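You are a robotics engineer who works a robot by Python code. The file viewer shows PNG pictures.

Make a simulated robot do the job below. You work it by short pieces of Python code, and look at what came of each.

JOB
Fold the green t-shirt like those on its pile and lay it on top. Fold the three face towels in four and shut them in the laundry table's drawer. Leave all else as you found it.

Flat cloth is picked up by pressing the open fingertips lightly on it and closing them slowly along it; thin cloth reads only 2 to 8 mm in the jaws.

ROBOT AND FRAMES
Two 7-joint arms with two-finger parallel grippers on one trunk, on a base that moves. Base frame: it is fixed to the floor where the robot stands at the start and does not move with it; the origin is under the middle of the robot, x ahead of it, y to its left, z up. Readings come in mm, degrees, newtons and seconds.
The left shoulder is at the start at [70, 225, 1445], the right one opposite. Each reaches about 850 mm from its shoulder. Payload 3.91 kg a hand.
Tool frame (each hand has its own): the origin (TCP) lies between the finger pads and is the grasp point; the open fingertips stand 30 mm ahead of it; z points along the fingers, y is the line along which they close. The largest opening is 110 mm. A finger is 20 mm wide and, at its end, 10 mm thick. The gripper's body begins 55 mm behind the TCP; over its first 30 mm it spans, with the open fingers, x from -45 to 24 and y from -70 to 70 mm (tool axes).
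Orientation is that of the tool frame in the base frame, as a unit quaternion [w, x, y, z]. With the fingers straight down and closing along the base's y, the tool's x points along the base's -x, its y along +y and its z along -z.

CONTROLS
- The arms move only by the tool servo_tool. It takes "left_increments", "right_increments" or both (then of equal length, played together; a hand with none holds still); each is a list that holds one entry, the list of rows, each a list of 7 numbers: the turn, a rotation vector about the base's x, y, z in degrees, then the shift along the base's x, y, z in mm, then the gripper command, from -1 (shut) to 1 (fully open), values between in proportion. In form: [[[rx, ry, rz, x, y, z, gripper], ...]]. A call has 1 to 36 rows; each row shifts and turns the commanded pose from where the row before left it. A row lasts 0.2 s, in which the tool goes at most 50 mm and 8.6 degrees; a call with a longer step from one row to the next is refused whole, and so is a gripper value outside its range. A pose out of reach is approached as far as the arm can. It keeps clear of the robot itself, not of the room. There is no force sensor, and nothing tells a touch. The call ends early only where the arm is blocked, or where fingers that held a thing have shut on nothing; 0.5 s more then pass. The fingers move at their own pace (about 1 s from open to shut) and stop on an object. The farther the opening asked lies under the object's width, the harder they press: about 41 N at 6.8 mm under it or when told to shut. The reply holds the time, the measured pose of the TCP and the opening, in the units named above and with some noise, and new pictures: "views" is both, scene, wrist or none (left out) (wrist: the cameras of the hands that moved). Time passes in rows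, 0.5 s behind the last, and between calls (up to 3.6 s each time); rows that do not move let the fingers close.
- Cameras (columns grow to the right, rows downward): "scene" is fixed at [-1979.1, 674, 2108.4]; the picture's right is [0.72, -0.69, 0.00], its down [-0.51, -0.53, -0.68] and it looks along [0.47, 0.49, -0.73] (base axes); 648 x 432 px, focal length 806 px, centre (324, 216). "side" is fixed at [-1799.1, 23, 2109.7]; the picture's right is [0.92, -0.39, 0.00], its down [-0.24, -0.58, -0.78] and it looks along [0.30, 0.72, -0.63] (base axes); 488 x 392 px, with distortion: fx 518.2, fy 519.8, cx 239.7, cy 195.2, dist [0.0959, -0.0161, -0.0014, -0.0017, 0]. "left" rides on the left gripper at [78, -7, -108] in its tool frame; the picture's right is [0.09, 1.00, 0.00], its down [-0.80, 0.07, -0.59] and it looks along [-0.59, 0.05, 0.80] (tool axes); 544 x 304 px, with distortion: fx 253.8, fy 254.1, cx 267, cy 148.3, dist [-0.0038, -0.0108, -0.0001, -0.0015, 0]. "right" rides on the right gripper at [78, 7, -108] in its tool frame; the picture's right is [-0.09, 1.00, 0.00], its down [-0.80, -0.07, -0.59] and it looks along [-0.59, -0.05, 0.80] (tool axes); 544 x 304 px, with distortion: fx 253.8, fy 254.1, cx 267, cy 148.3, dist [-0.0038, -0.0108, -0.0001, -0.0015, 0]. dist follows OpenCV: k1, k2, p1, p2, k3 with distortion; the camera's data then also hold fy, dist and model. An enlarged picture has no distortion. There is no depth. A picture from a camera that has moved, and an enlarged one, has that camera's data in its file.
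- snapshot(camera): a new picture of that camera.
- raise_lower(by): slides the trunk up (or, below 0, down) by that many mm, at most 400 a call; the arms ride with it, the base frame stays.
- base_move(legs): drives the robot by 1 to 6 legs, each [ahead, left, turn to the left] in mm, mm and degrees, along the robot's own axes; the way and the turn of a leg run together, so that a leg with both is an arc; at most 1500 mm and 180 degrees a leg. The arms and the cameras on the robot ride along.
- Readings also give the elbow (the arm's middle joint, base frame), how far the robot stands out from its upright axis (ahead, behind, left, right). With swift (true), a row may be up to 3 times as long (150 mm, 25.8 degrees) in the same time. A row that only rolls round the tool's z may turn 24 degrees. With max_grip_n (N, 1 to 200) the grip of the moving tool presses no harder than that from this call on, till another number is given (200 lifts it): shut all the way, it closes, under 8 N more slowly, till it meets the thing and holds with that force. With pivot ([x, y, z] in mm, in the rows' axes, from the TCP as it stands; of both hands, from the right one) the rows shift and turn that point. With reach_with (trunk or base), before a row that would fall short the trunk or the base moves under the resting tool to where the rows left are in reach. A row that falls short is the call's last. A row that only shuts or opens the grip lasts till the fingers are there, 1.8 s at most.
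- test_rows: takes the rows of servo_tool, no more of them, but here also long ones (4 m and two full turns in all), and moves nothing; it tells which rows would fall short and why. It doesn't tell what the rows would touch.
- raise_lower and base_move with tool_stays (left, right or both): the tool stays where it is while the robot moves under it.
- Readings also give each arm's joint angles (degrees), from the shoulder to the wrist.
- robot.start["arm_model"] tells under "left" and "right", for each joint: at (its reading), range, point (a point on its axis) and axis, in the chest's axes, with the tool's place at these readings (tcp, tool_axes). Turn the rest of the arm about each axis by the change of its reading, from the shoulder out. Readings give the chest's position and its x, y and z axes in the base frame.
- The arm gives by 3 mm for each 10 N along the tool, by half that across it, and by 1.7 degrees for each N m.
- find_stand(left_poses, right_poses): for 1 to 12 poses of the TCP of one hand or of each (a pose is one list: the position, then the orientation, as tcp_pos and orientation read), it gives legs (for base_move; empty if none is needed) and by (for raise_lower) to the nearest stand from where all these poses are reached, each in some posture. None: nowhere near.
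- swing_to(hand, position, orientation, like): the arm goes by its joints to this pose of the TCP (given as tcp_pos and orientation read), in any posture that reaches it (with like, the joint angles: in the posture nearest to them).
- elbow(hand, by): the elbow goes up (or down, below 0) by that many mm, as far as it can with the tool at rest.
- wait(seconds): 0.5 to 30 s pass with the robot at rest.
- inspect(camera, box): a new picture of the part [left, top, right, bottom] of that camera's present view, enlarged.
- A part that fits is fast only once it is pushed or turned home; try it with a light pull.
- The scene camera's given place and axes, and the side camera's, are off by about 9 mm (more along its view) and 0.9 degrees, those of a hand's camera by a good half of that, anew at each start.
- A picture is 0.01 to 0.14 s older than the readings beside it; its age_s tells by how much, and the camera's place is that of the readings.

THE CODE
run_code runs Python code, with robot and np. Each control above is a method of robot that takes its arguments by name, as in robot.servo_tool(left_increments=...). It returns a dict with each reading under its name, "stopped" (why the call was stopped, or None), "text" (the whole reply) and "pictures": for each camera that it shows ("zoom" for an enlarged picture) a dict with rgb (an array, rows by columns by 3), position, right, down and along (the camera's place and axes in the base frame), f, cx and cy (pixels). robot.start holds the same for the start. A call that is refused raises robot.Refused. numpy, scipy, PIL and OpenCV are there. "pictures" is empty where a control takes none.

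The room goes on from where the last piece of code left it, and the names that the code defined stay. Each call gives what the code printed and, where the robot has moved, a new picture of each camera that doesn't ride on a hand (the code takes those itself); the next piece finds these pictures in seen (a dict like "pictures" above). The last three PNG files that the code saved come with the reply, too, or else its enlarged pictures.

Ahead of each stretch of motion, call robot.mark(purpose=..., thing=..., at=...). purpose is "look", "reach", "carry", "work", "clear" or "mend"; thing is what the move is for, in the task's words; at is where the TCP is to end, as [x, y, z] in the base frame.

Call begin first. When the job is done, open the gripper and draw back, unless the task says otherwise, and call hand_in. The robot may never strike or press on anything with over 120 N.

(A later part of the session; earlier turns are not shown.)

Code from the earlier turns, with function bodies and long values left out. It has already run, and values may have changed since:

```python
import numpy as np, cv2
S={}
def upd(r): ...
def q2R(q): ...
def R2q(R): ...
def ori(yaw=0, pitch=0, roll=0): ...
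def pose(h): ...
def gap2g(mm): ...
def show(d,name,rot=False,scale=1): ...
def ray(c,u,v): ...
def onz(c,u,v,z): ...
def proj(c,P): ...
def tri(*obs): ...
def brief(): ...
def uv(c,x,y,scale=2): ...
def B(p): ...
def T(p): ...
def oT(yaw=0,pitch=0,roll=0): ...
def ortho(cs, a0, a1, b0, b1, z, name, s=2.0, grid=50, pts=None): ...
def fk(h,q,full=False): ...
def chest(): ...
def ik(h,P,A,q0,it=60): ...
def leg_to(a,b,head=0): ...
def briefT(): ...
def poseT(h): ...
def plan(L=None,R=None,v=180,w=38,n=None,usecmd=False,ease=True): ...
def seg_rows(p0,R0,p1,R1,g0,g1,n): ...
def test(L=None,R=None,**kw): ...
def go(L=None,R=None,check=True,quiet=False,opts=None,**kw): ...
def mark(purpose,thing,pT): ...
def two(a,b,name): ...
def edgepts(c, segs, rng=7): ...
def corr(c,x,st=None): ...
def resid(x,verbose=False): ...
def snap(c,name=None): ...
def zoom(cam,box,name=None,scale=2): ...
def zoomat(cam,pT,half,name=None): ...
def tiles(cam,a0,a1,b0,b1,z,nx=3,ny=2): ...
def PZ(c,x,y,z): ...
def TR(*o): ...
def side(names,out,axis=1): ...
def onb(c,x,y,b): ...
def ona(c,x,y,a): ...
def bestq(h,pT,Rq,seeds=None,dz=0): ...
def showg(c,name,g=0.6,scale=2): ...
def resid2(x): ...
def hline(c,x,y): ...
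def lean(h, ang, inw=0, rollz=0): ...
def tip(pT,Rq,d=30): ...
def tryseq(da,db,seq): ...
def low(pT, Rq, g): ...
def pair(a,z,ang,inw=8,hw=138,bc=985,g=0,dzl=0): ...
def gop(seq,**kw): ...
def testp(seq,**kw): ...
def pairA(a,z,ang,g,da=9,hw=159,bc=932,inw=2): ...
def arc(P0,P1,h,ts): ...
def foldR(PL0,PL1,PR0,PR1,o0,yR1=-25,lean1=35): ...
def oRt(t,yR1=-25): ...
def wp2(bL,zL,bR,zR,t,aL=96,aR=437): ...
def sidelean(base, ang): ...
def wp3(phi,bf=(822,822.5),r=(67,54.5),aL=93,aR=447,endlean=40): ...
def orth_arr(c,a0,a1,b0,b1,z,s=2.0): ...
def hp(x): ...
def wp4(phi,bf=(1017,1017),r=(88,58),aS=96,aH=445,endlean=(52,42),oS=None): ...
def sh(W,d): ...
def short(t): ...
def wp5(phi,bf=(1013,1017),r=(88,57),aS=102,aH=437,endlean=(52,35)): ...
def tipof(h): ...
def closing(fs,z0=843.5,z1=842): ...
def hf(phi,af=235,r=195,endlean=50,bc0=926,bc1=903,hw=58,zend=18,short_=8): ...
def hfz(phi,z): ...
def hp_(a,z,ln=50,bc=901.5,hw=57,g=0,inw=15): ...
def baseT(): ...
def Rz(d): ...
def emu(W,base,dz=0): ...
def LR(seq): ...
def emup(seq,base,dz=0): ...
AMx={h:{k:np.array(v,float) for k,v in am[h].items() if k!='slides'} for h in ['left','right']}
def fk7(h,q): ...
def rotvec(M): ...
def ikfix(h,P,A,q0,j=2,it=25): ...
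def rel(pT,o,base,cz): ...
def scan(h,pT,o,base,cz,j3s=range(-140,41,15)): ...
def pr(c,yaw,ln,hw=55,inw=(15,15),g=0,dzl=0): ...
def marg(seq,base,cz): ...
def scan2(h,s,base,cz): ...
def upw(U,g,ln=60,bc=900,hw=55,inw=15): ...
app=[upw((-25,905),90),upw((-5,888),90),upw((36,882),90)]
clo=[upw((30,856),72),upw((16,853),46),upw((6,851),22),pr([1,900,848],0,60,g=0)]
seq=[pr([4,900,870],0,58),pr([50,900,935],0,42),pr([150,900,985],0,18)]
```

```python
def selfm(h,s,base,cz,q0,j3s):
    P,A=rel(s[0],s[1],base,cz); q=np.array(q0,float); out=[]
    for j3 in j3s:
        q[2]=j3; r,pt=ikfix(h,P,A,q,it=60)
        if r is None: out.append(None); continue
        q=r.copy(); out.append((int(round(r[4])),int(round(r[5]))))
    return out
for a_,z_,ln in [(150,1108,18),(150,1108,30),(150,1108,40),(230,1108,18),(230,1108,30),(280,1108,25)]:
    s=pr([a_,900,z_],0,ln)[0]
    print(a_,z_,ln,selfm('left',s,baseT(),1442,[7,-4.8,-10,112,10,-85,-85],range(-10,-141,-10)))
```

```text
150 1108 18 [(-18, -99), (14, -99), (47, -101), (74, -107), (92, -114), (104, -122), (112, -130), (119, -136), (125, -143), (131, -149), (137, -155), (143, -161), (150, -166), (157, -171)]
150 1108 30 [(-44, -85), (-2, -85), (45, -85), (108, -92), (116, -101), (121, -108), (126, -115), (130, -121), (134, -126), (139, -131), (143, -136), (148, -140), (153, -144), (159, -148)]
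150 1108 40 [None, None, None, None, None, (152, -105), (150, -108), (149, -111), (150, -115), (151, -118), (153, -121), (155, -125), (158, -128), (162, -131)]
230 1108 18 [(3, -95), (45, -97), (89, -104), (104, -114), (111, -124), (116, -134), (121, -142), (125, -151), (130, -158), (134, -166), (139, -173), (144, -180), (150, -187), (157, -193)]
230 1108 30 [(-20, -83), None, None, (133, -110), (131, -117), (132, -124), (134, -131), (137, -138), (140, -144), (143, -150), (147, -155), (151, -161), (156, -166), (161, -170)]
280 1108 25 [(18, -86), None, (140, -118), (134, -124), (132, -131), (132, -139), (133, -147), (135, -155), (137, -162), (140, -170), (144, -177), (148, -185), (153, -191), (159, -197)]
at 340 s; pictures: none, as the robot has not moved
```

```python
RN=AMx['left']['range'].copy(); RN[1,0]=-18
def ikfree(h,P,A,q0,it=80):
    q=np.array(q0,float)
    for _ in range(it):
        p,Rm,ax,pt=fk7(h,q); e=np.r_[P-p,200*rotvec(A@Rm.T)]
        J=np.vstack([np.cross(ax,p-pt).T,200*ax.T])
        if np.linalg.norm(e)<0.3: return q,J,pt
        d=np.degrees(J.T@np.linalg.solve(J@J.T+30*np.eye(6),e)); d*=min(1,6/np.abs(d).max()); q+=d
    return None,None,None
def trace(h,s,base,cz,q0,step=4):
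    P,A=rel(s[0],s[1],base,cz); q1,J,pt=ikfree(h,P,A,q0); res=[]
    if q1 is None: return None
    for sg in [1,-1]:
        q=q1.copy(); _,J,pt=ikfree(h,P,A,q); n0=np.linalg.svd(J)[2][-1]*sg; path=[]
        for k in range(120):
            n=np.linalg.svd(J)[2][-1]; n=n if n@n0>0 else -n; n0=n
            q,J,pt=ikfree(h,P,A,q+step*n)
            if q is None: break
            mg=np.minimum(q-RN[:,0],RN[:,1]-q)
            if mg.min()<0: break
            path.append((q.round().astype(int).tolist(),int(pt[3][2])))
        res.append(path)
    return res
for a_,z_,ln in [(150,1108,18),(150,1108,26),(150,1108,34),(230,1108,18),(230,1108,26),(280,1108,25),(200,1070,22)]:
    s=pr([a_,900,z_],0,ln)[0]; r=trace('left',s,baseT(),1442,[7,-4.8,-24.7,112,30,-100,-96])
    print(a_,z_,ln,[p[-1] if p else None for p in r] if r else None)
```

```text
150 1108 18 [([3, -18, -8, 112, -25, -99, -63], -282), ([23, 7, -44, 104, 82, -110, -126], -268)]
150 1108 26 [([3, -18, -2, 113, -62, -92, -34], -283), ([15, 1, -39, 110, 83, -96, -134], -285)]
150 1108 34 [([122, 12, -146, 120, -21, -27, 87], 143), ([-2, -17, -28, 116, 68, -75, -143], -284)]
230 1108 18 [([19, -18, -2, 94, -26, -96, -62], -263), ([30, -9, -28, 84, 82, -101, -143], -245)]
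230 1108 26 [([25, -8, -3, 90, -83, -83, -5], -260), ([20, -18, -19, 93, 73, -86, -146], -258)]
280 1108 25 [([115, 9, -146, 88, -19, 5, 80], 111), ([24, -18, -11, 86, 34, -85, -113], -252)]
200 1070 22 [([20, -6, -5, 91, -84, -81, -2], -271), ([15, -18, -20, 94, 71, -85, -144], -269)]
at 340 s; pictures: none, as the robot has not moved
```

```python
for a_,z_,ln in [(150,1108,36),(150,1108,42),(200,1108,36),(240,1108,34),(280,1108,30)]:
    q=np.array(S['left_joint angles'],float)
    for f in np.linspace(0.1,1,10):
        s=pr([150+(a_-150)*f,900,z_],0,18+(ln-18)*f)[0]; q,_,pt=ikfree('left',*rel(s[0],s[1],baseT(),1442),q)
    r=trace('left',s,baseT(),1442,q)
    print(a_,ln,q.round(),pt[3].round(),[( [z for _,z in p[:12:2]],p[-1]) if p else None for p in r])
```

```text
150 36 [  -6.  -27.  -23.  117.   64.  -68. -152.] [  55.   83. -265.] [None, None]
150 42 [ -18.  -34.  -20.  121.   42.  -60. -146.] [  10.   49. -238.] [None, None]
200 36 [   2.  -32.  -14.  108.   59.  -68. -153.] [  97.   60. -249.] [None, None]
240 34 [  13.  -33.   -7.   98.   60.  -69. -153.] [ 142.   59. -239.] [None, None]
280 30 [  25.  -31.   -1.   85.   61.  -71. -151.] [ 193.   67. -222.] [None, None]
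at 340 s; pictures: none, as the robot has not moved
```

```python
s=pr([150,900,1108],0,18)[0]
r=trace('left',s,baseT(),1442,S['left_joint angles'],step=6)
for p in r: print(p[::2])
for q0 in [[7,-4.8,-24.7,112.6,30,-100,-96],[5,-10,-18,113,5,-99,-82]]:
  for a_,z_,ln in [(150,1108,36),(150,1108,44),(150,1040,28)]:
    q=np.array(q0,float)
    for f in np.linspace(0.0,1,11):
        s=pr([150+(a_-150)*f,900,1108+(z_-1108)*f],0,18+(ln-18)*f)[0]; q,_,pt=ikfree('left',*rel(s[0],s[1],baseT(),1442),q)
    r=trace('left',s,baseT(),1442,q)
    print(a_,z_,ln,q.round(),pt[3].round(),[( [z for _,z in p[:12:2]],p[-1]) if p else None for p in r])
```

```text
[([22, 6, -42, 105, 79, -108, -125], -272), ([18, 3, -38, 107, 70, -106, -120], -279), ([15, 1, -35, 108, 61, -103, -115], -284), ([12, -1, -32, 109, 52, -102, -110], -288), ([10, -3, -29, 110, 42, -101, -104], -290), ([8, -5, -26, 111, 33, -100, -98], -292), ([6, -7, -23, 112, 23, -99, -92], -292), ([5, -9, -20, 112, 13, -99, -86], -292), ([4, -11, -17, 112, 4, -99, -80], -290), ([4, -13, -14, 112, -6, -99, -74], -288), ([3, -15, -11, 112, -16, -99, -68], -286), ([4, -18, -7, 112, -25, -99, -62], -282)]
[]
150 1108 36 [  -6.   -4.  -27.  120.   28.  -77. -101.] [  53.  192. -298.] [([-298, -299, -299, -299, -299, -300], ([121, 13, -146, 120, -21, -30, 87], 139)), ([-297, -296, -295, -293, -290, -286], ([-6, -17, -27, 118, 57, -73, -136], -284))]
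150 1108 44 [ -13.   -6.  -26.  122.   23.  -64. -103.] [  16.  182. -293.] [([-294, -296, -298, -298, -297, -295], ([117, 13, -146, 122, -20, -43, 84], 122)), ([-290, -285, -279], ([-16, -16, -24, 122, 30, -62, -118], -279))]
150 1040 28 [  -7.  -13.  -20.  110.   25.  -75. -106.] [  48.  153. -291.] [([-291, -293, -295, -296, -297, -298], ([110, 13, -147, 111, -18, -23, 82], 87)), ([-289, -287, -284], ([-7, -17, -19, 109, 38, -74, -120], -284))]
150 1108 36 [ -6.  -0. -24. 121.   6. -77. -79.] [  54.  215. -300.] [([-299, -300, -300, -300, -300, -299], ([121, 13, -146, 120, -21, -30, 87], 139)), ([-299, -299, -299, -298, -297, -296], ([-6, -17, -27, 118, 57, -73, -136], -284))]
150 1108 44 [ -8.   7. -29. 123.  10. -66. -77.] [  41.  253. -298.] [([-297, -295, -292, -289, -285, -280], ([118, 12, -146, 122, -20, -43, 84], 123)), ([-298, -298, -297, -294, -291, -286], ([-16, -16, -24, 122, 30, -62, -118], -279))]
150 1040 28 [ -7.  -7. -18. 111.   4. -76. -83.] [  50.  182. -297.] [([-297, -298, -298, -299, -299, -300], ([110, 13, -146, 111, -19, -24, 81], 85)), ([-296, -294, -293, -291, -289, -286], ([-7, -18, -19, 109, 38, -74, -121], -283))]
at 340 s; pictures: none, as the robot has not moved
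```

```python
mark('mend','left elbow posture for the lay',pr([150,900,1108],0,45)[0][0])
upd(robot.elbow(hand='left',by=-24)); print(S['left_joint angles'])
gop([pr([160,900,1108],0,46)],w=35)
```

```text
[13.6, 1.1, -33.5, 110.0, 56.7, -103.2, -111.7]
left [ 138.3  962.3 1128.6] z [ 0.69 -0.26 -0.67] y [0.7  0.   0.72] gap 8.5 J [-13.1, -3.5, -25.1, 122.5, 17.8, -62.2, -95.8] elb [-322. 1112. 1147.]
right [ 139.1  836.  1128. ] z [ 0.69  0.25 -0.67] y [-0.7  -0.   -0.72] gap 8.2 J [103.4, 38.2, -134.0, 124.3, -19.4, -47.7, 54.4] elb [ -29.  516. 1485.]
t 343.0 base [-338.  917.] 0.4 chest z 1442.1 stopped None
at 343 s; pictures: scene, side
```

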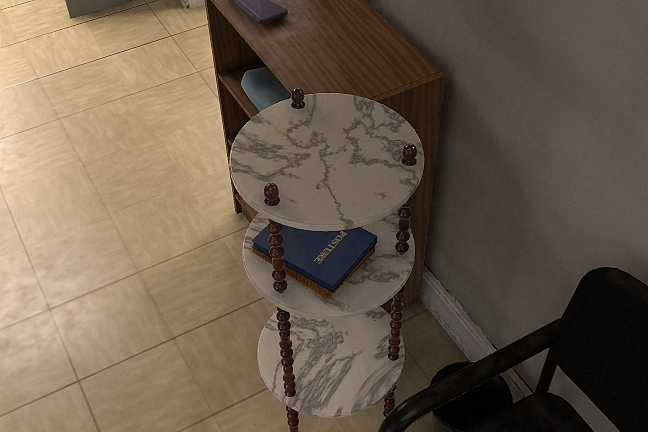

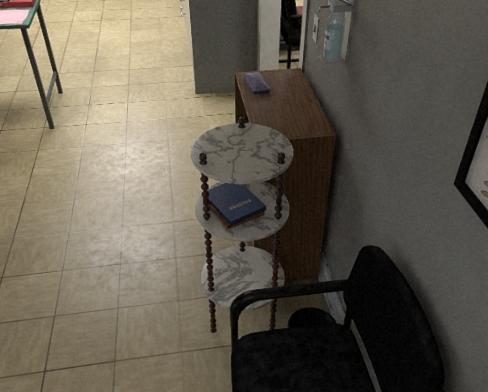

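```python
def cur(h): p,o=poseT(h); return (p,o)
r=trace('left',cur('left'),baseT(),S['chest position'][2],S['left_joint angles'],step=3)
for p in r: print([(q[1],z) for q,z in p[:14]],p[-1])
for c,ln,iw_ in [([160,900,1108],54,15),([160,940,1108],46,15),([160,860,1108],46,15),([160,900,1108],46,24),([120,900,1108],46,15)]:
    q=np.array(S['left_joint angles'],float)
    for f in np.linspace(0.0,1,8):
        s=pr(np.array([160,900,1108])*(1-f)+f*np.array(c),0,46+(ln-46)*f,inw=(15+(iw_-15)*f,15))[0]; q,_,pt=ikfree('left',*rel(s[0],s[1],baseT(),1442),q)
    r=trace('left',s,baseT(),1442,q,step=3)
    print(c,ln,iw_,q.round(),[([z for _,z in p[:8]],p[-1][1]) if p else None for p in r])
```

```text
[(-2, -296), (-1, -297), (1, -297), (2, -298), (3, -298), (5, -298), (6, -298), (7, -297), (9, -297), (10, -296), (11, -295), (12, -294), (14, -293), (15, -292)] ([117, 13, -147, 121, -19, -45, 82], 119)
[(-5, -294), (-7, -293), (-8, -291), (-10, -289), (-11, -287), (-13, -285), (-14, -282), (-16, -279), (-18, -276)] ([-17, -18, -22, 121, 25, -60, -117], -276)
[160, 900, 1108] 54 15 [-17.  -2. -25. 122.  15. -50. -95.] [([-292, -293, -294, -294, -294, -294, -294, -293], 90), ([-289, -287, -285, -282, -279, -276, -272, -268], -268)]
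[160, 940, 1108] 46 15 [-17. -10. -13. 124.   3. -63. -96.] [([-288, -290, -291, -292, -293, -294, -295, -295], 88), ([-285, -283, -281, -278, -276], -276)]
[160, 860, 1108] 46 15 [ -6.  -1. -36. 117.  30. -62. -96.] [([-299, -300, -300, -299, -299, -299, -298, -297], 137), ([-298, -297, -296, -294, -293, -291, -288, -286], -280)]
[160, 900, 1108] 46 24 [-17. -25.  -4. 121. -18. -63. -94.] [None, None]
[120, 900, 1108] 46 15 [-18.   2. -31. 127.  25. -61. -97.] [([-291, -292, -292, -292, -292, -292, -291, -290], 124), ([-290, -288, -287, -285, -283, -280, -278, -275], -263)]
at 343 s; pictures: none, as the robot has not moved
```

```python
upd(robot.elbow(hand='left',by=-5)); print(S['left_joint angles'])
upd(robot.elbow(hand='left',by=340)); briefT()
```

```text
[-13.0, -3.0, -25.6, 122.5, 18.4, -61.9, -95.9]
left [ 139.4  963.2 1128.1] z [ 0.7  -0.26 -0.67] y [0.69 0.   0.72] gap 8.5 J [56.7, 47.4, -84.8, 122.3, -27.4, -57.1, 23.8] elb [ -90. 1347. 1324.]
right [ 139.3  837.7 1127.9] z [ 0.69  0.26 -0.67] y [-0.7  -0.   -0.72] gap 8.2 J [103.5, 38.2, -133.9, 124.6, -19.6, -48.0, 54.6] elb [ -29.  516. 1485.]
t 347.1 base [-338.  917.] 0.4 chest z 1441.6 stopped None
at 347 s; pictures: scene, side
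```

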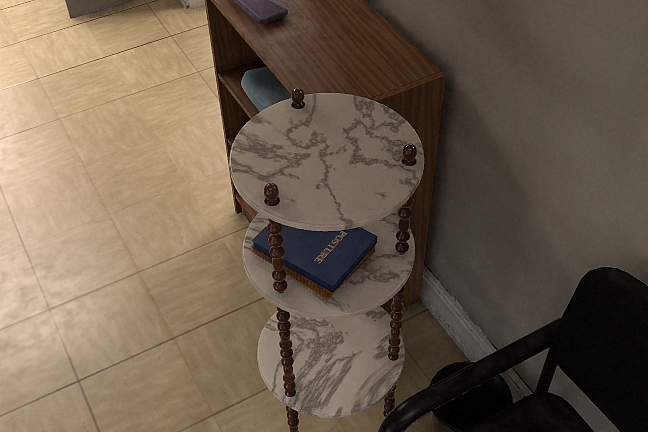

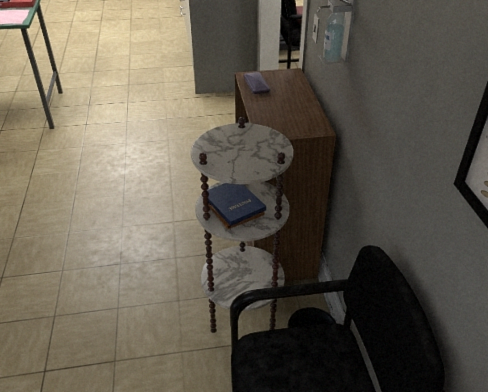

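```python
upd(robot.elbow(hand='left',by=180)); briefT()
iw=(8,20)
def layseq(ac=355,bF=735,bE=522,lnE=-32):
    s1=[pr([ac,bF,1108],-90,0,inw=iw),pr([ac,bF-25,1068],-90,-5,inw=iw),pr([ac,640,1000],-90,-14,inw=iw)]
    s2=[pr([ac,640,1000],-90,-14,inw=iw),pr([ac,570,940],-90,-24,inw=iw),pr([ac,bE,888],-90,lnE,inw=iw),pr([ac,bE-45,905],-90,lnE,inw=iw,g=25)]
    return s1,s2
s1,s2=layseq()
for B1,B2 in [((-150,800,-30),(-80,600,-35)),((-140,780,-28),(-70,580,-30)),((-150,820,-35),(-70,620,-40))]:
    mid=emup([pr([345,745,1110],(-90+B1[2])/2,14,inw=(12,17))],B1)
    seq=mid+emup(s1,B1)+emup(s2,B2)
    print(B1,B2,short(test(*LR(seq),v=200,w=35)))
```

```text
left [ 138.9  963.4 1127.5] z [ 0.7  -0.26 -0.67] y [0.69 0.   0.72] gap 8.5 J [107.2, 26.9, -136.0, 122.6, -23.6, -48.5, 67.9] elb [  -7. 1263. 1508.]
right [ 139.   837.3 1128.1] z [ 0.69  0.26 -0.67] y [-0.7  -0.   -0.72] gap 8.2 J [102.9, 38.8, -133.1, 124.8, -20.0, -48.1, 54.0] elb [ -30.  513. 1482.]
t 349.5 base [-338.  917.] 0.4 chest z 1440.9 stopped None
(-150, 800, -30) (-80, 600, -35) (31, [('left', '30, 31', 'joint 3 at its end (1 ', '25.0')])
(-140, 780, -28) (-70, 580, -30) (30, [('left', '29, 30', 'joint 3 at its end (1 ', '25.0')])
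(-150, 820, -35) (-70, 620, -40) (31, [('left', '31', 'joint 3, 5 at its end ', '24.0')])
at 350 s; pictures: scene, side
```

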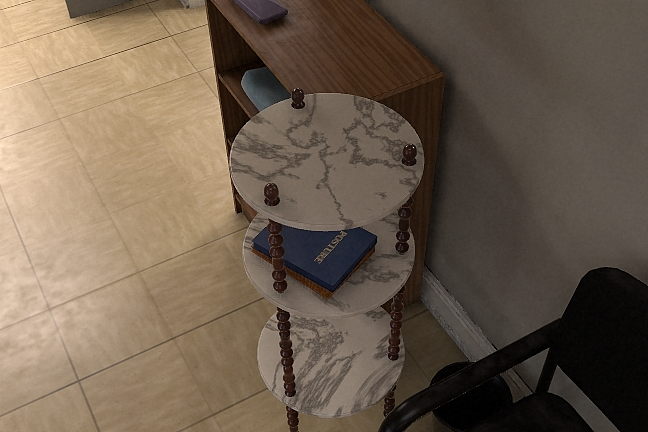

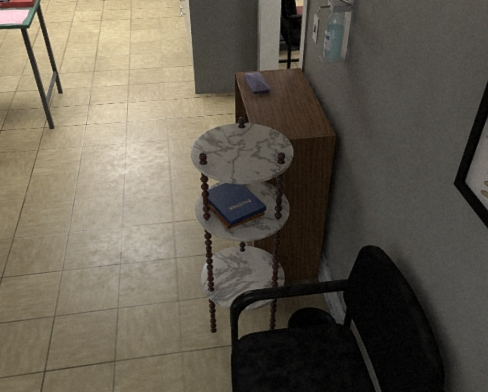

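```python
cL=snap('left','L.png'); c2=zoomat('left',[355,640,860],70,'z2.png')
ortho([c2],200,520,430,800,868,'o1.png',s=2.5,grid=50)
B1=(-150,800,-30)
for B2,dz in [((-70,560,-40),0),((-70,580,-42),-80),((-60,560,-35),-80),((-80,540,-35),-80)]:
    mid=emup([pr([345,745,1110],(-90+B1[2])/2,14,inw=(12,17))],B1)
    seq=mid+emup(s1[:2],B1)+emup(s1[2:],B1,dz)+emup(s2,B2,dz)
    print(B2,dz,short(test(*LR(seq),v=200,w=35)))
```

```text
(-70, 560, -40) 0 (33, [('right', '26', 'the arm would meet the', '35.0')])
(-70, 580, -42) -80 (32, [('right', '25', 'the arm would meet the', '27.0')])
(-60, 560, -35) -80 (31, [('right', '24', 'the arm would meet the', '10.0')])
(-80, 540, -35) -80 (31, [('right', '24', 'the arm would meet the', '37.0')])
at 350 s; pictures: scene, side, L.png, z2.png, o1.png
```

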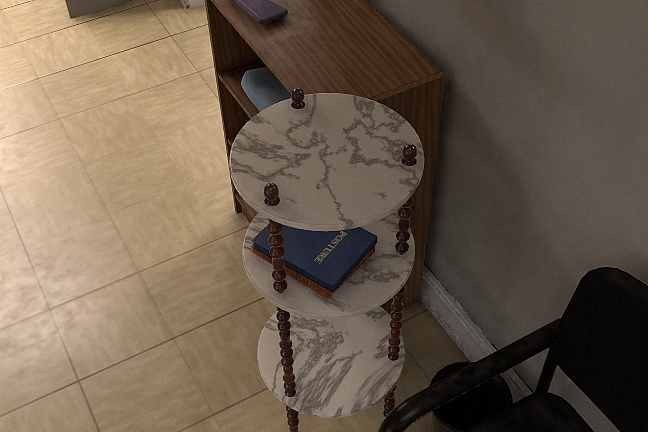

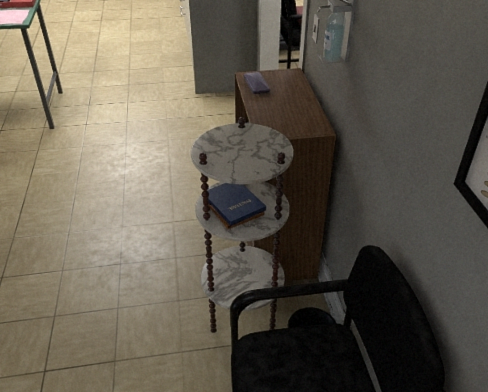

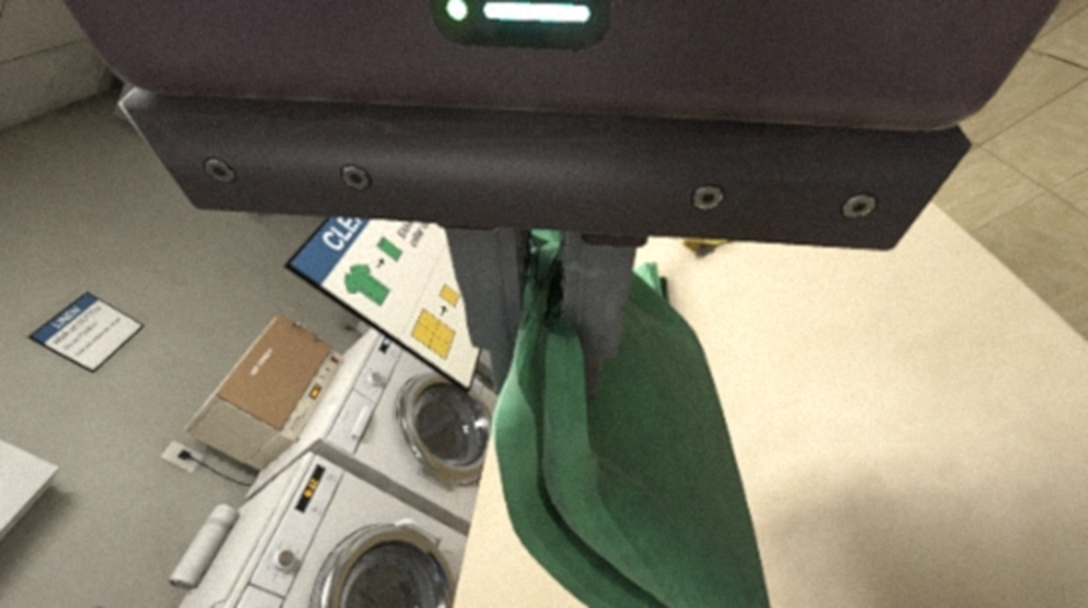

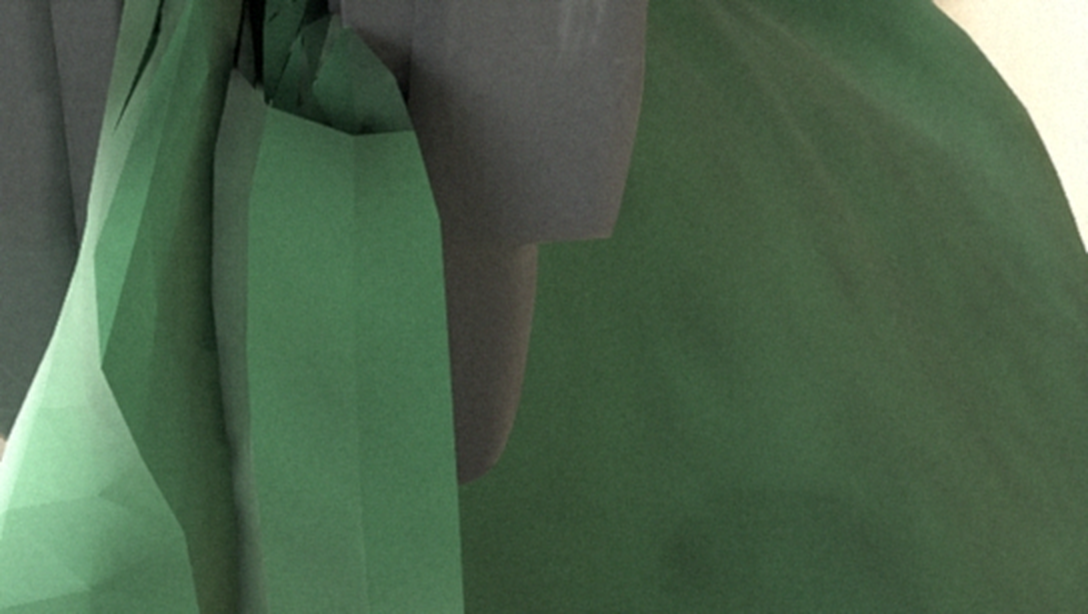

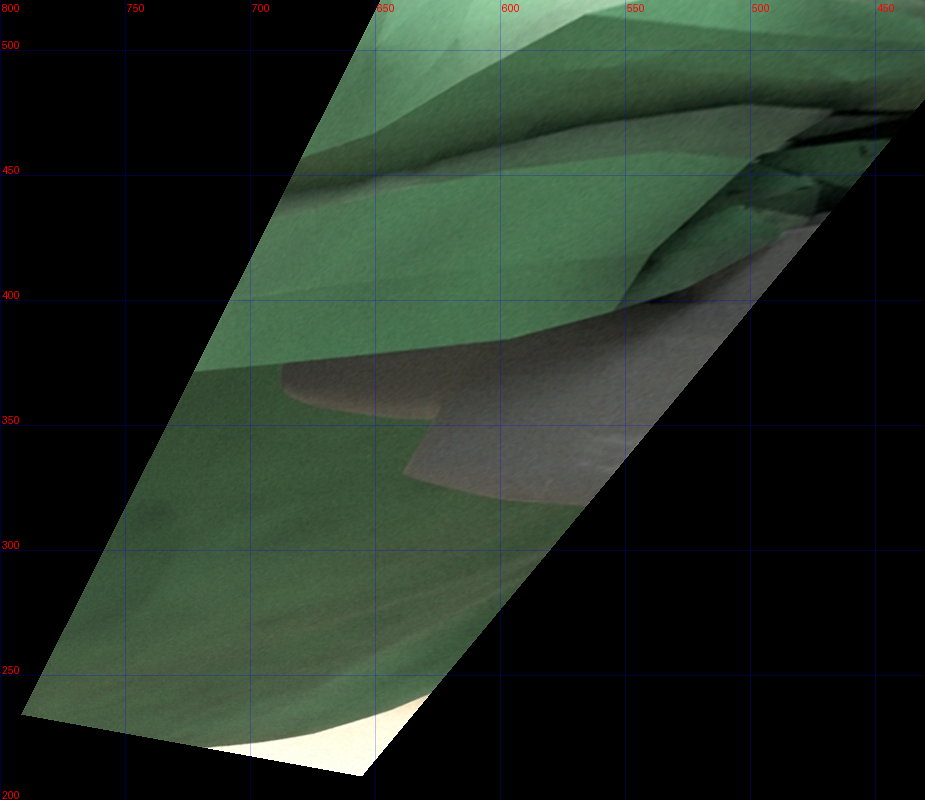

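```python
mark('carry','green t-shirt',pr([355,522,888],-90,-32)[1][0])
upd(robot.base_move(legs=[leg_to(*B1)])); briefT()
seq=[pr([325,650,1112],-60,18,inw=(12,17)),pr([355,738,1112],-90,0,inw=iw)]
print(short(testp(seq,v=150,w=30)))
gop(seq,v=150,w=30)
cR=snap('right','R.png'); cL=snap('left','L.png')
```

```text
left [ 285.5  596.  1127.7] z [ 0.47 -0.57 -0.67] y [ 0.6  -0.35  0.72] gap 8.5 J [107.2, 26.9, -135.9, 122.6, -23.8, -48.5, 67.7] elb [ 310.  929. 1508.]
right [ 222.3  487.5 1127.7] z [ 0.73 -0.13 -0.67] y [-0.6   0.35 -0.72] gap 8.2 J [102.7, 38.8, -133.2, 124.7, -19.6, -48.4, 53.9] elb [ -89.  294. 1481.]
t 352.3 base [-156.  797.] -30.1 chest z 1441.0 stopped None
(13, 'every row is in reach')
left [ 412.8  738.5 1142.1] z [-0.14 -0.   -0.99] y [ 0. -1.  0.] gap 8.2 J [108.9, 36.5, -126.6, 86.5, -67.2, 24.1, -11.5] elb [ 310.  979. 1512.]
right [ 289.1  737.7 1141. ] z [ 0.34 -0.   -0.94] y [-0.  1. -0.] gap 8.2 J [89.2, -9.2, -97.9, 86.7, -73.6, -18.8, 154.1] elb [  79.  479. 1435.]
t 356.4 base [-156.  797.] -30.1 chest z 1441.5 stopped None
at 357 s; pictures: scene, side, R.png, L.png
```

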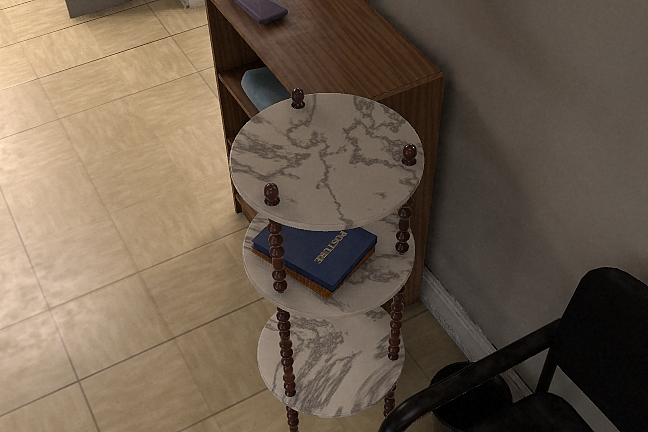

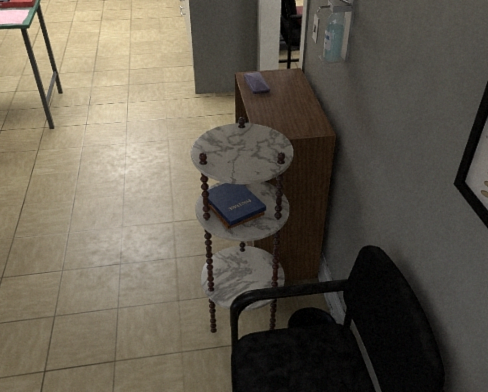

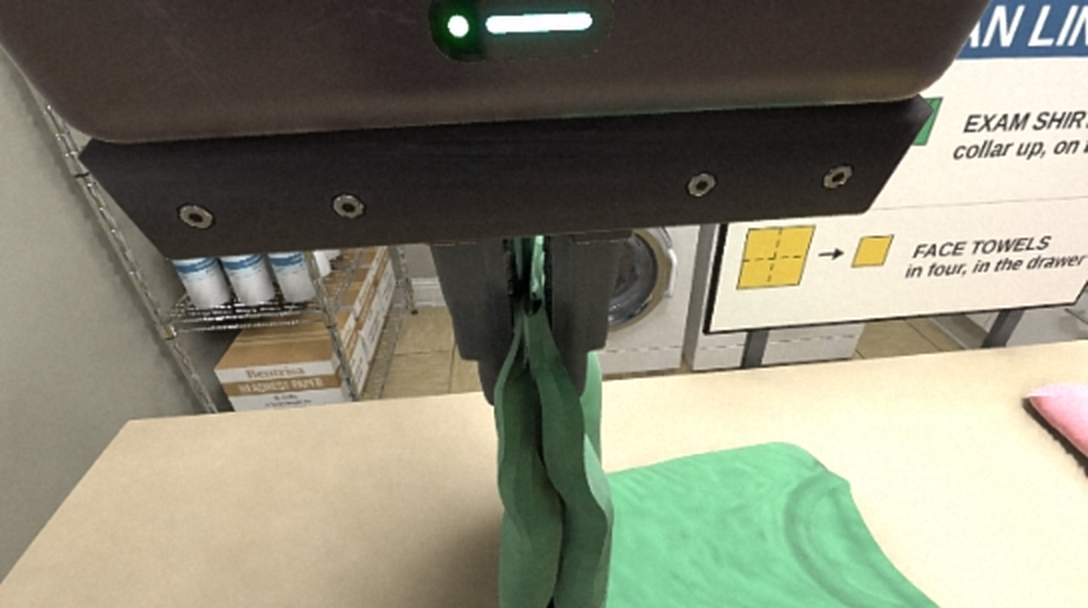

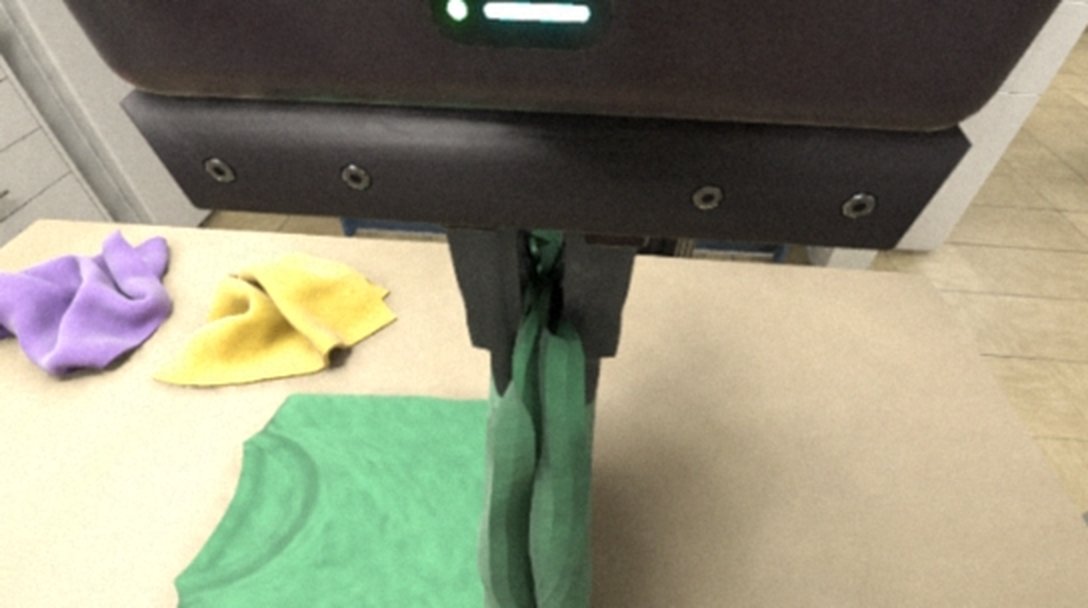

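```python
print('far collar tip',TR((cL,175,581),(cR,850,483)))
ortho([cR],220,500,440,780,868,'oa.png',s=2.0,grid=50); ortho([cL],220,500,440,780,868,'ob.png',s=2.0,grid=50); side(['oa.png','ob.png'],'o1.png')
```

```text
far collar tip (array([420.8, 485.6, 863.6]), [1.4, 1.4])
at 357 s; pictures: oa.png, ob.png, o1.png
```

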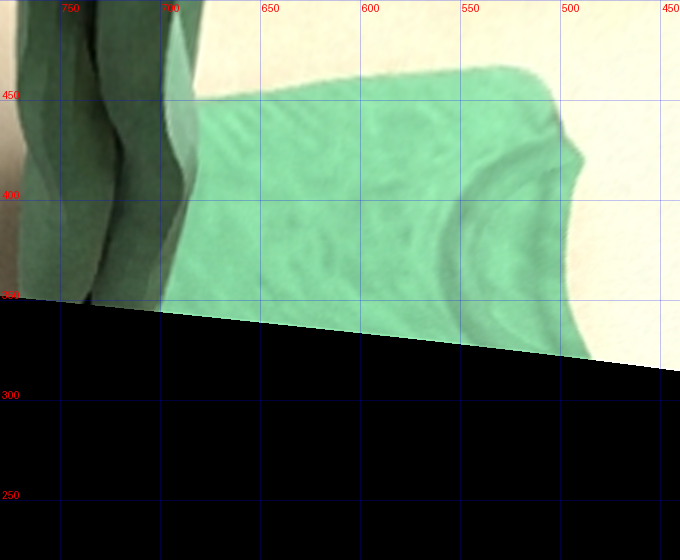

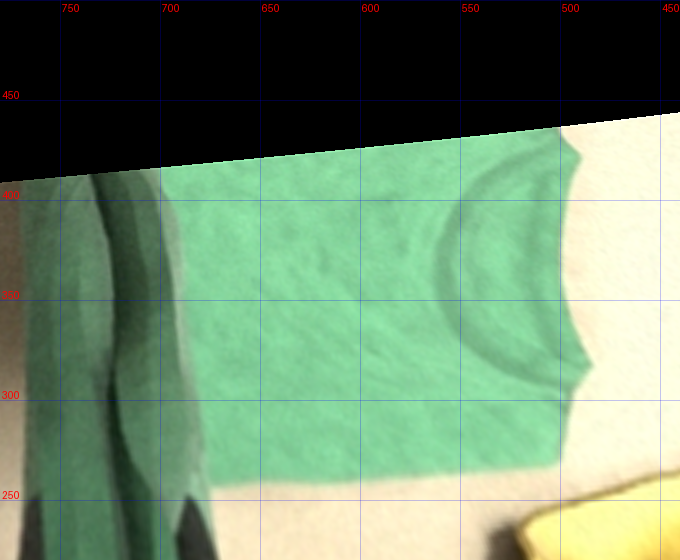

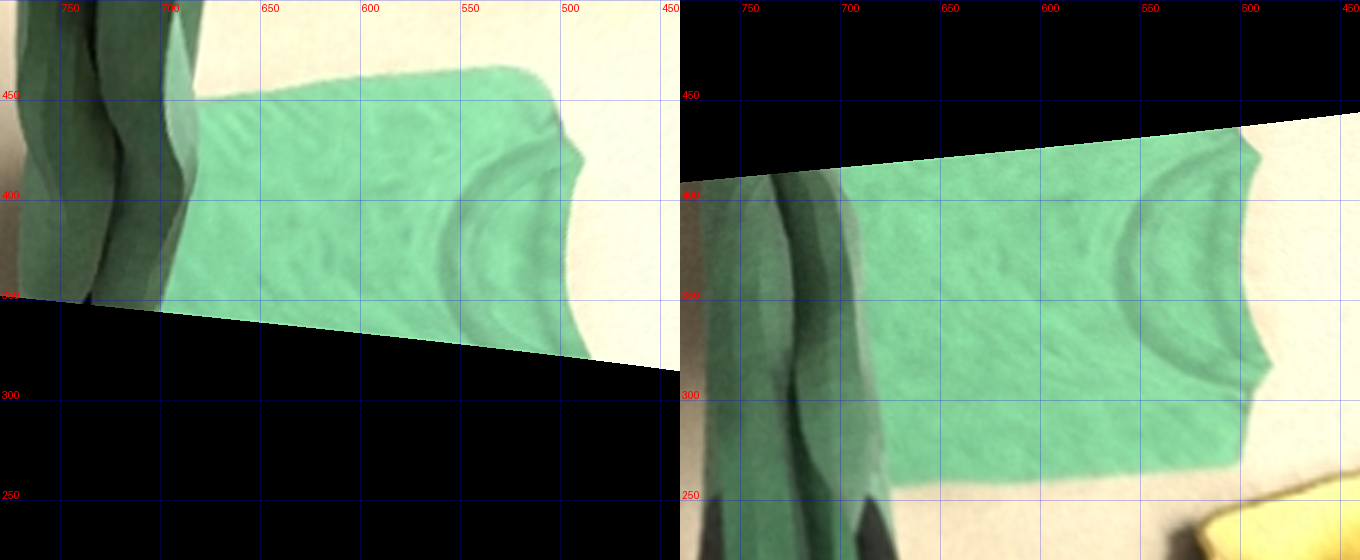

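```python
def lp(b,z,ln,g=0,da=0): return pr([351+(712-b)*0.075+da,b,z],-86,ln,inw=iw,g=g)
s1=[lp(714,1076,-3),lp(672,1050,-9),lp(628,1018,-15)]
s2=[lp(585,978,-21),lp(547,930,-27),lp(527,886,-32)]
s3=[lp(527,886,-32,g=26),lp(500,896,-32,g=26),lp(478,925,-26,g=26)]
for B2 in [(-70,590,-38),(-70,600,-36),(-60,590,-35),(-80,580,-33)]:
    seq=s1+emup([s1[-1]]+s2+s3,B2)
    print(B2,short(test(*LR(seq),v=110,w=30)))
```

```text
(-70, 590, -38) (37, [('left', '7', 'joint 3 at its end (1 ', '5.0')])
(-70, 600, -36) (35, [('left', '9', 'joint 3 at its end (1 ', '5.0')])
(-60, 590, -35) (36, [('left', '9', 'joint 3 at its end (1 ', '5.0')])
(-80, 580, -33) (35, [('left', '9', 'joint 3 at its end (1 ', '5.0')])
at 358 s; pictures: scene, side
```

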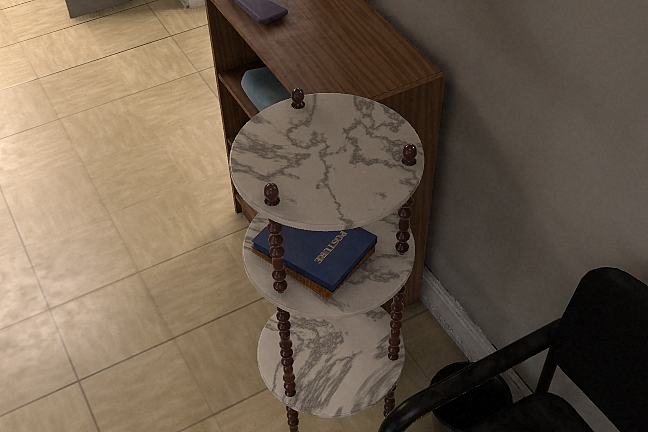

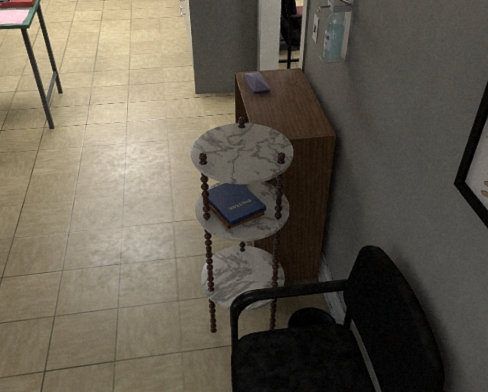

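```python
s1=[lp(714,1076,-2),lp(672,1050,-6),lp(634,1021,-9)]
B2=(-70,595,-36)
print(short(test(*LR(s1+emup([s1[-1]]+s2+s3,B2)),v=110,w=30)))
gop(s1,v=90,w=30)
cR=snap('right','R.png'); cL=snap('left','L.png')
```

```text
(37, [('left', '27', 'joint 3 at its end (1 ', '6.0')])
left [ 416.5  633.  1050.7] z [-0.15  0.15 -0.98] y [ 0.07 -0.99 -0.16] gap 8.2 J [90.7, 3.9, -132.0, 46.6, -68.9, 34.4, -10.7] elb [ 281.  811. 1431.]
right [ 291.2  624.9 1049.3] z [ 0.33  0.17 -0.93] y [-0.07  0.99  0.16] gap 8.2 J [80.6, 13.5, -105.8, 89.8, -50.3, -15.6, 129.1] elb [  19.  376. 1387.]
t 360.7 base [-156.  797.] -30.1 chest z 1440.9 stopped None
at 361 s; pictures: scene, side, R.png, L.png
```

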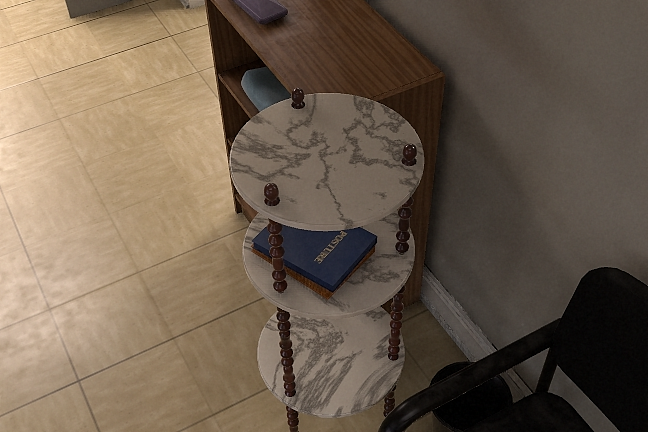

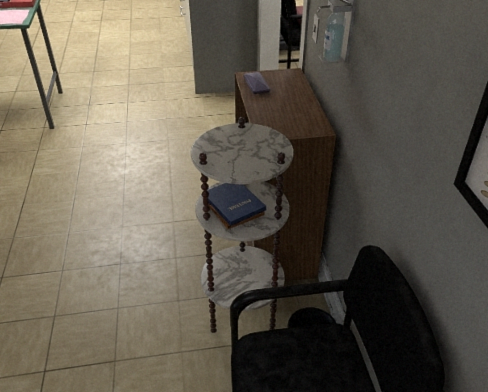

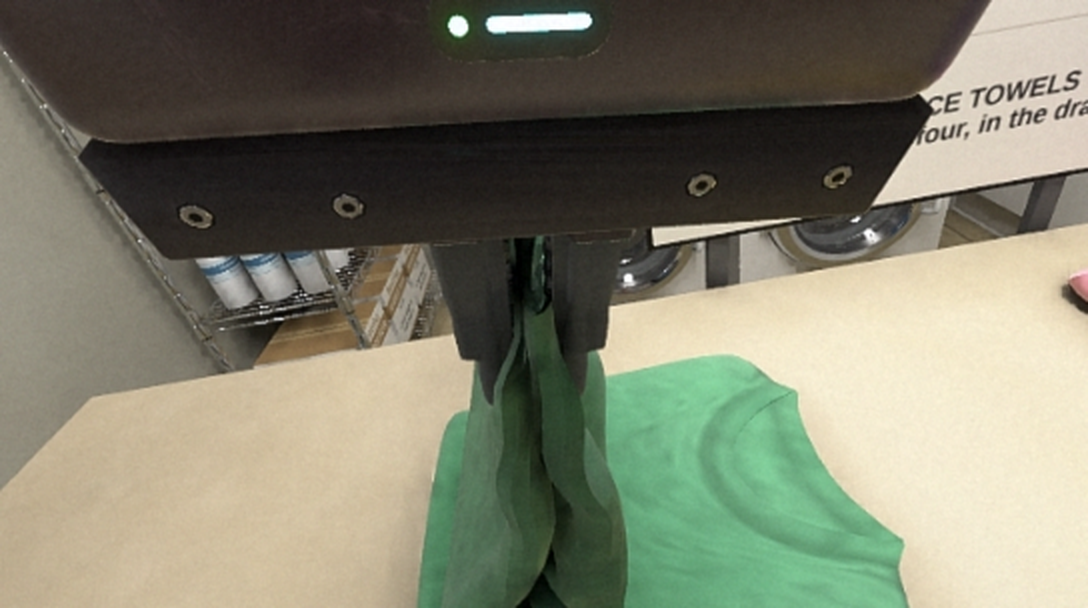

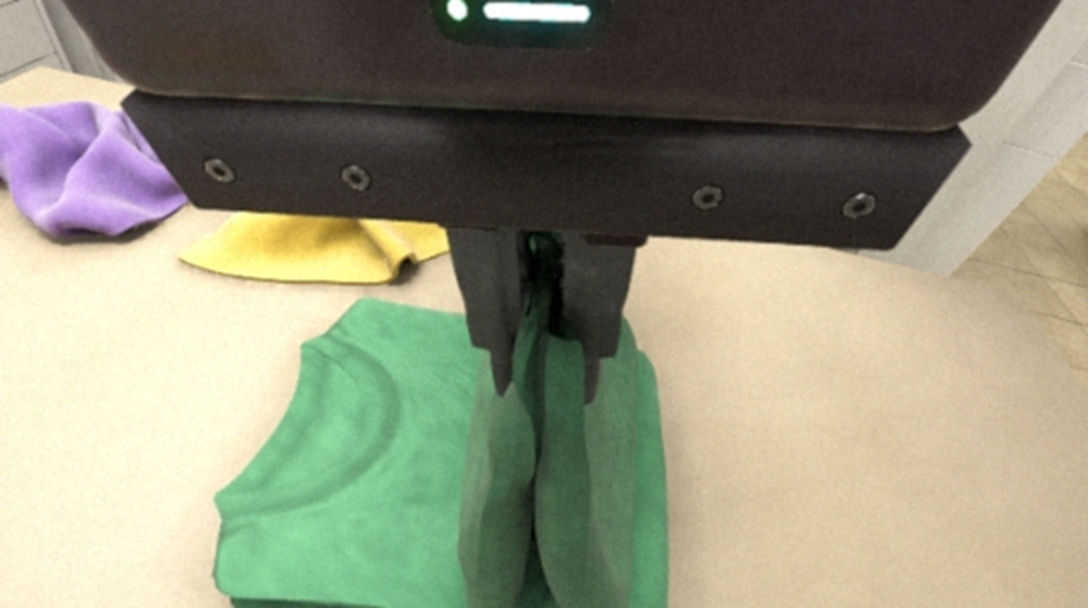

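```python
print('pile end',PZ(cL,665,500,862),PZ(cL,650,365,862),PZ(cR,425,530,862),PZ(cR,447,422,862))
for z in [880,900,920]:
    print(z,'packet',PZ(cL,635,450,z),PZ(cL,625,322,z),PZ(cR,455,500,z),PZ(cR,472,370,z))
c1=zoomat('right',[355,690,880],70,'z1.png'); c2=zoomat('left',[355,690,880],70,'z2.png')
```

```text
pile end [363.5 731.9 862. ] [260.1 721.1 862. ] [360.6 732.2 862. ] [448.5 731.3 862. ]
880 packet [345.2 707.  880. ] [239.7 695.6 880. ] [365.3 708.4 880. ] [482.1 710.4 880. ]
900 packet [357.4 701.5 900. ] [259.8 690.9 900. ] [350.2 700.2 900. ] [457.5 702.1 900. ]
920 packet [369.7 696.  920. ] [279.9 686.2 920. ] [335.1 692.1 920. ] [432.9 693.7 920. ]
at 362 s; pictures: z1.png, z2.png
```

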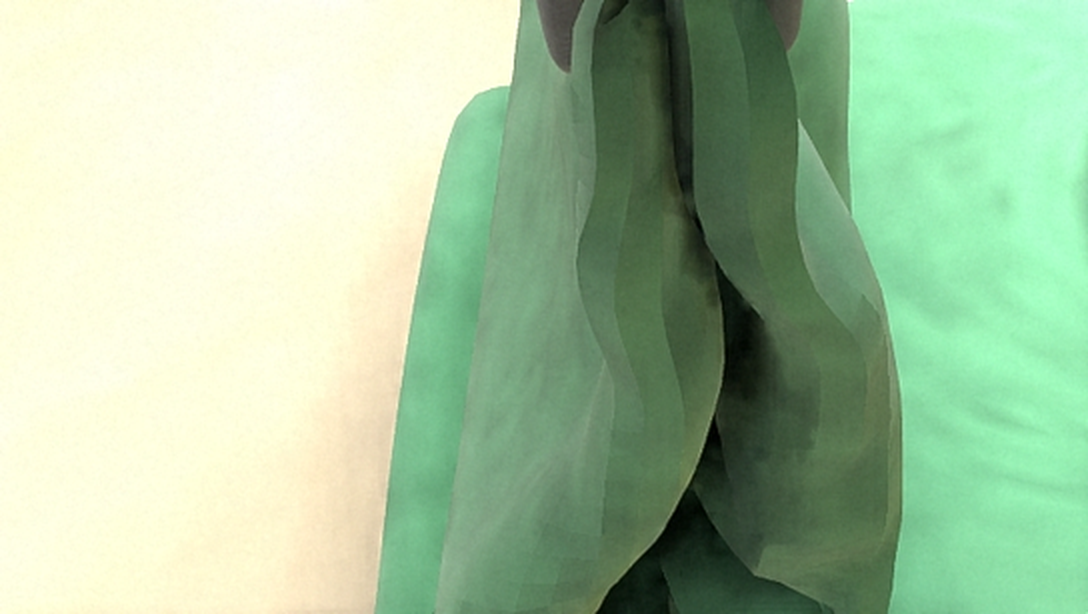

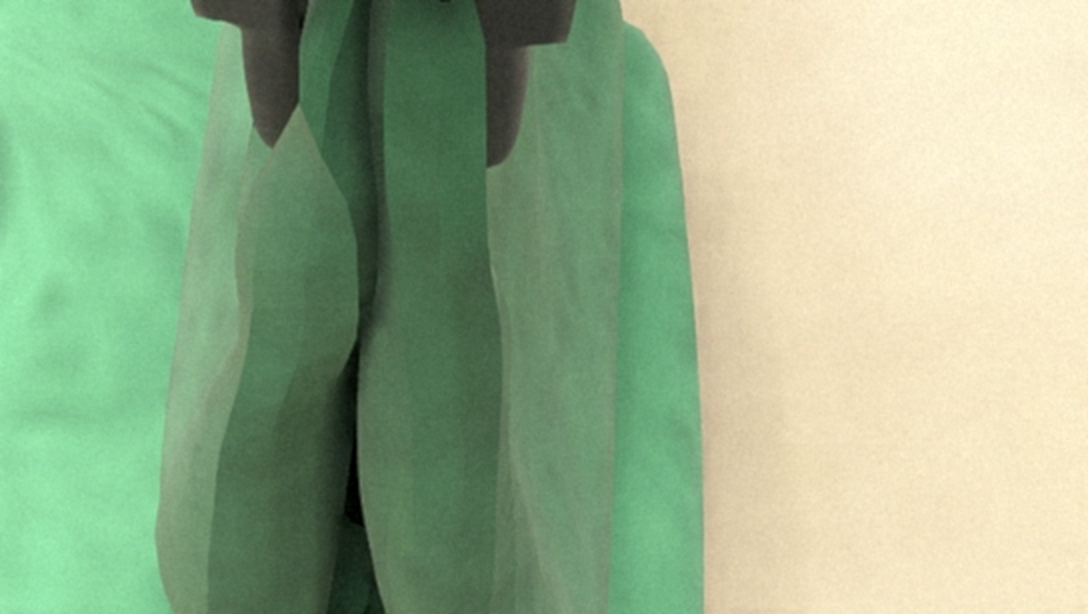

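```python
def camat(h,c,pT,o):
    p0,o0=pose(h); D=o*o0.inv(); d=dict(c)
    d['position']=B(pT)+D.apply(np.array(c['position'])-p0)
    for k in ['right','down','along']: d[k]=D.apply(np.array(c[k]))
    return d
cR=snap('right')
ca=camat('right',cR,[-12,837.5,857.5],lean('right',60,15)); cb=camat('right',cR,[-24.8,837.9,863.0],lean('right',60,15))
for b_ in [818,824]:
    print('before',onb(ca,778,600,b_),'after',onb(cb,760,598,b_))
```

```text
before [174.6 818.  866.6] after [151.8 818.  866.5]
before [192.9 824.  864.4] after [169.6 824.  863.8]
at 362 s; pictures: none, as the robot has not moved
```

```python
def lp(b,z,ln,g=0,da=0): return pr([350+(712-b)*0.075+da,b,z],-86,ln,inw=iw,g=g)
s1=[lp(655,1060,-6),lp(700,1068,-3),lp(699,1050,-5),lp(662,1017,-10)]
s2=[lp(614,970,-20),lp(577,924,-29),lp(558,887,-35)]
s3=[lp(558,887,-35,g=30),lp(530,902,-36,g=30),lp(488,918,-32,g=30),lp(475,960,-22,g=30)]
for B2 in [(-70,610,-36),(-70,620,-40),(-60,610,-38)]:
    print(B2,short(test(*LR(s1+emup([s1[-1]]+s2+s3,B2)),v=130,w=30)))
gop(s1,v=90,w=30)
cR=snap('right','R.png'); cL=snap('left','L.png')
```

```text
(-70, 610, -36) (32, [('left', '28', 'joint 3, 5 at its end ', '10.0')])
(-70, 620, -40) (33, 'every row is in reach')
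(-60, 610, -38) (33, 'every row is in reach')
left [ 413.4  660.8 1046.7] z [-0.16  0.16 -0.97] y [ 0.07 -0.98 -0.17] gap 8.2 J [91.9, 9.7, -130.3, 54.4, -68.5, 30.5, -9.2] elb [ 295.  837. 1438.]
right [ 289.5  652.7 1045. ] z [ 0.33  0.19 -0.93] y [-0.07  0.98  0.17] gap 8.2 J [79.9, 10.0, -106.1, 88.9, -50.2, -16.4, 131.5] elb [  30.  392. 1383.]
t 365.0 base [-156.  797.] -30.1 chest z 1440.5 stopped None
at 365 s; pictures: scene, side, R.png, L.png
```

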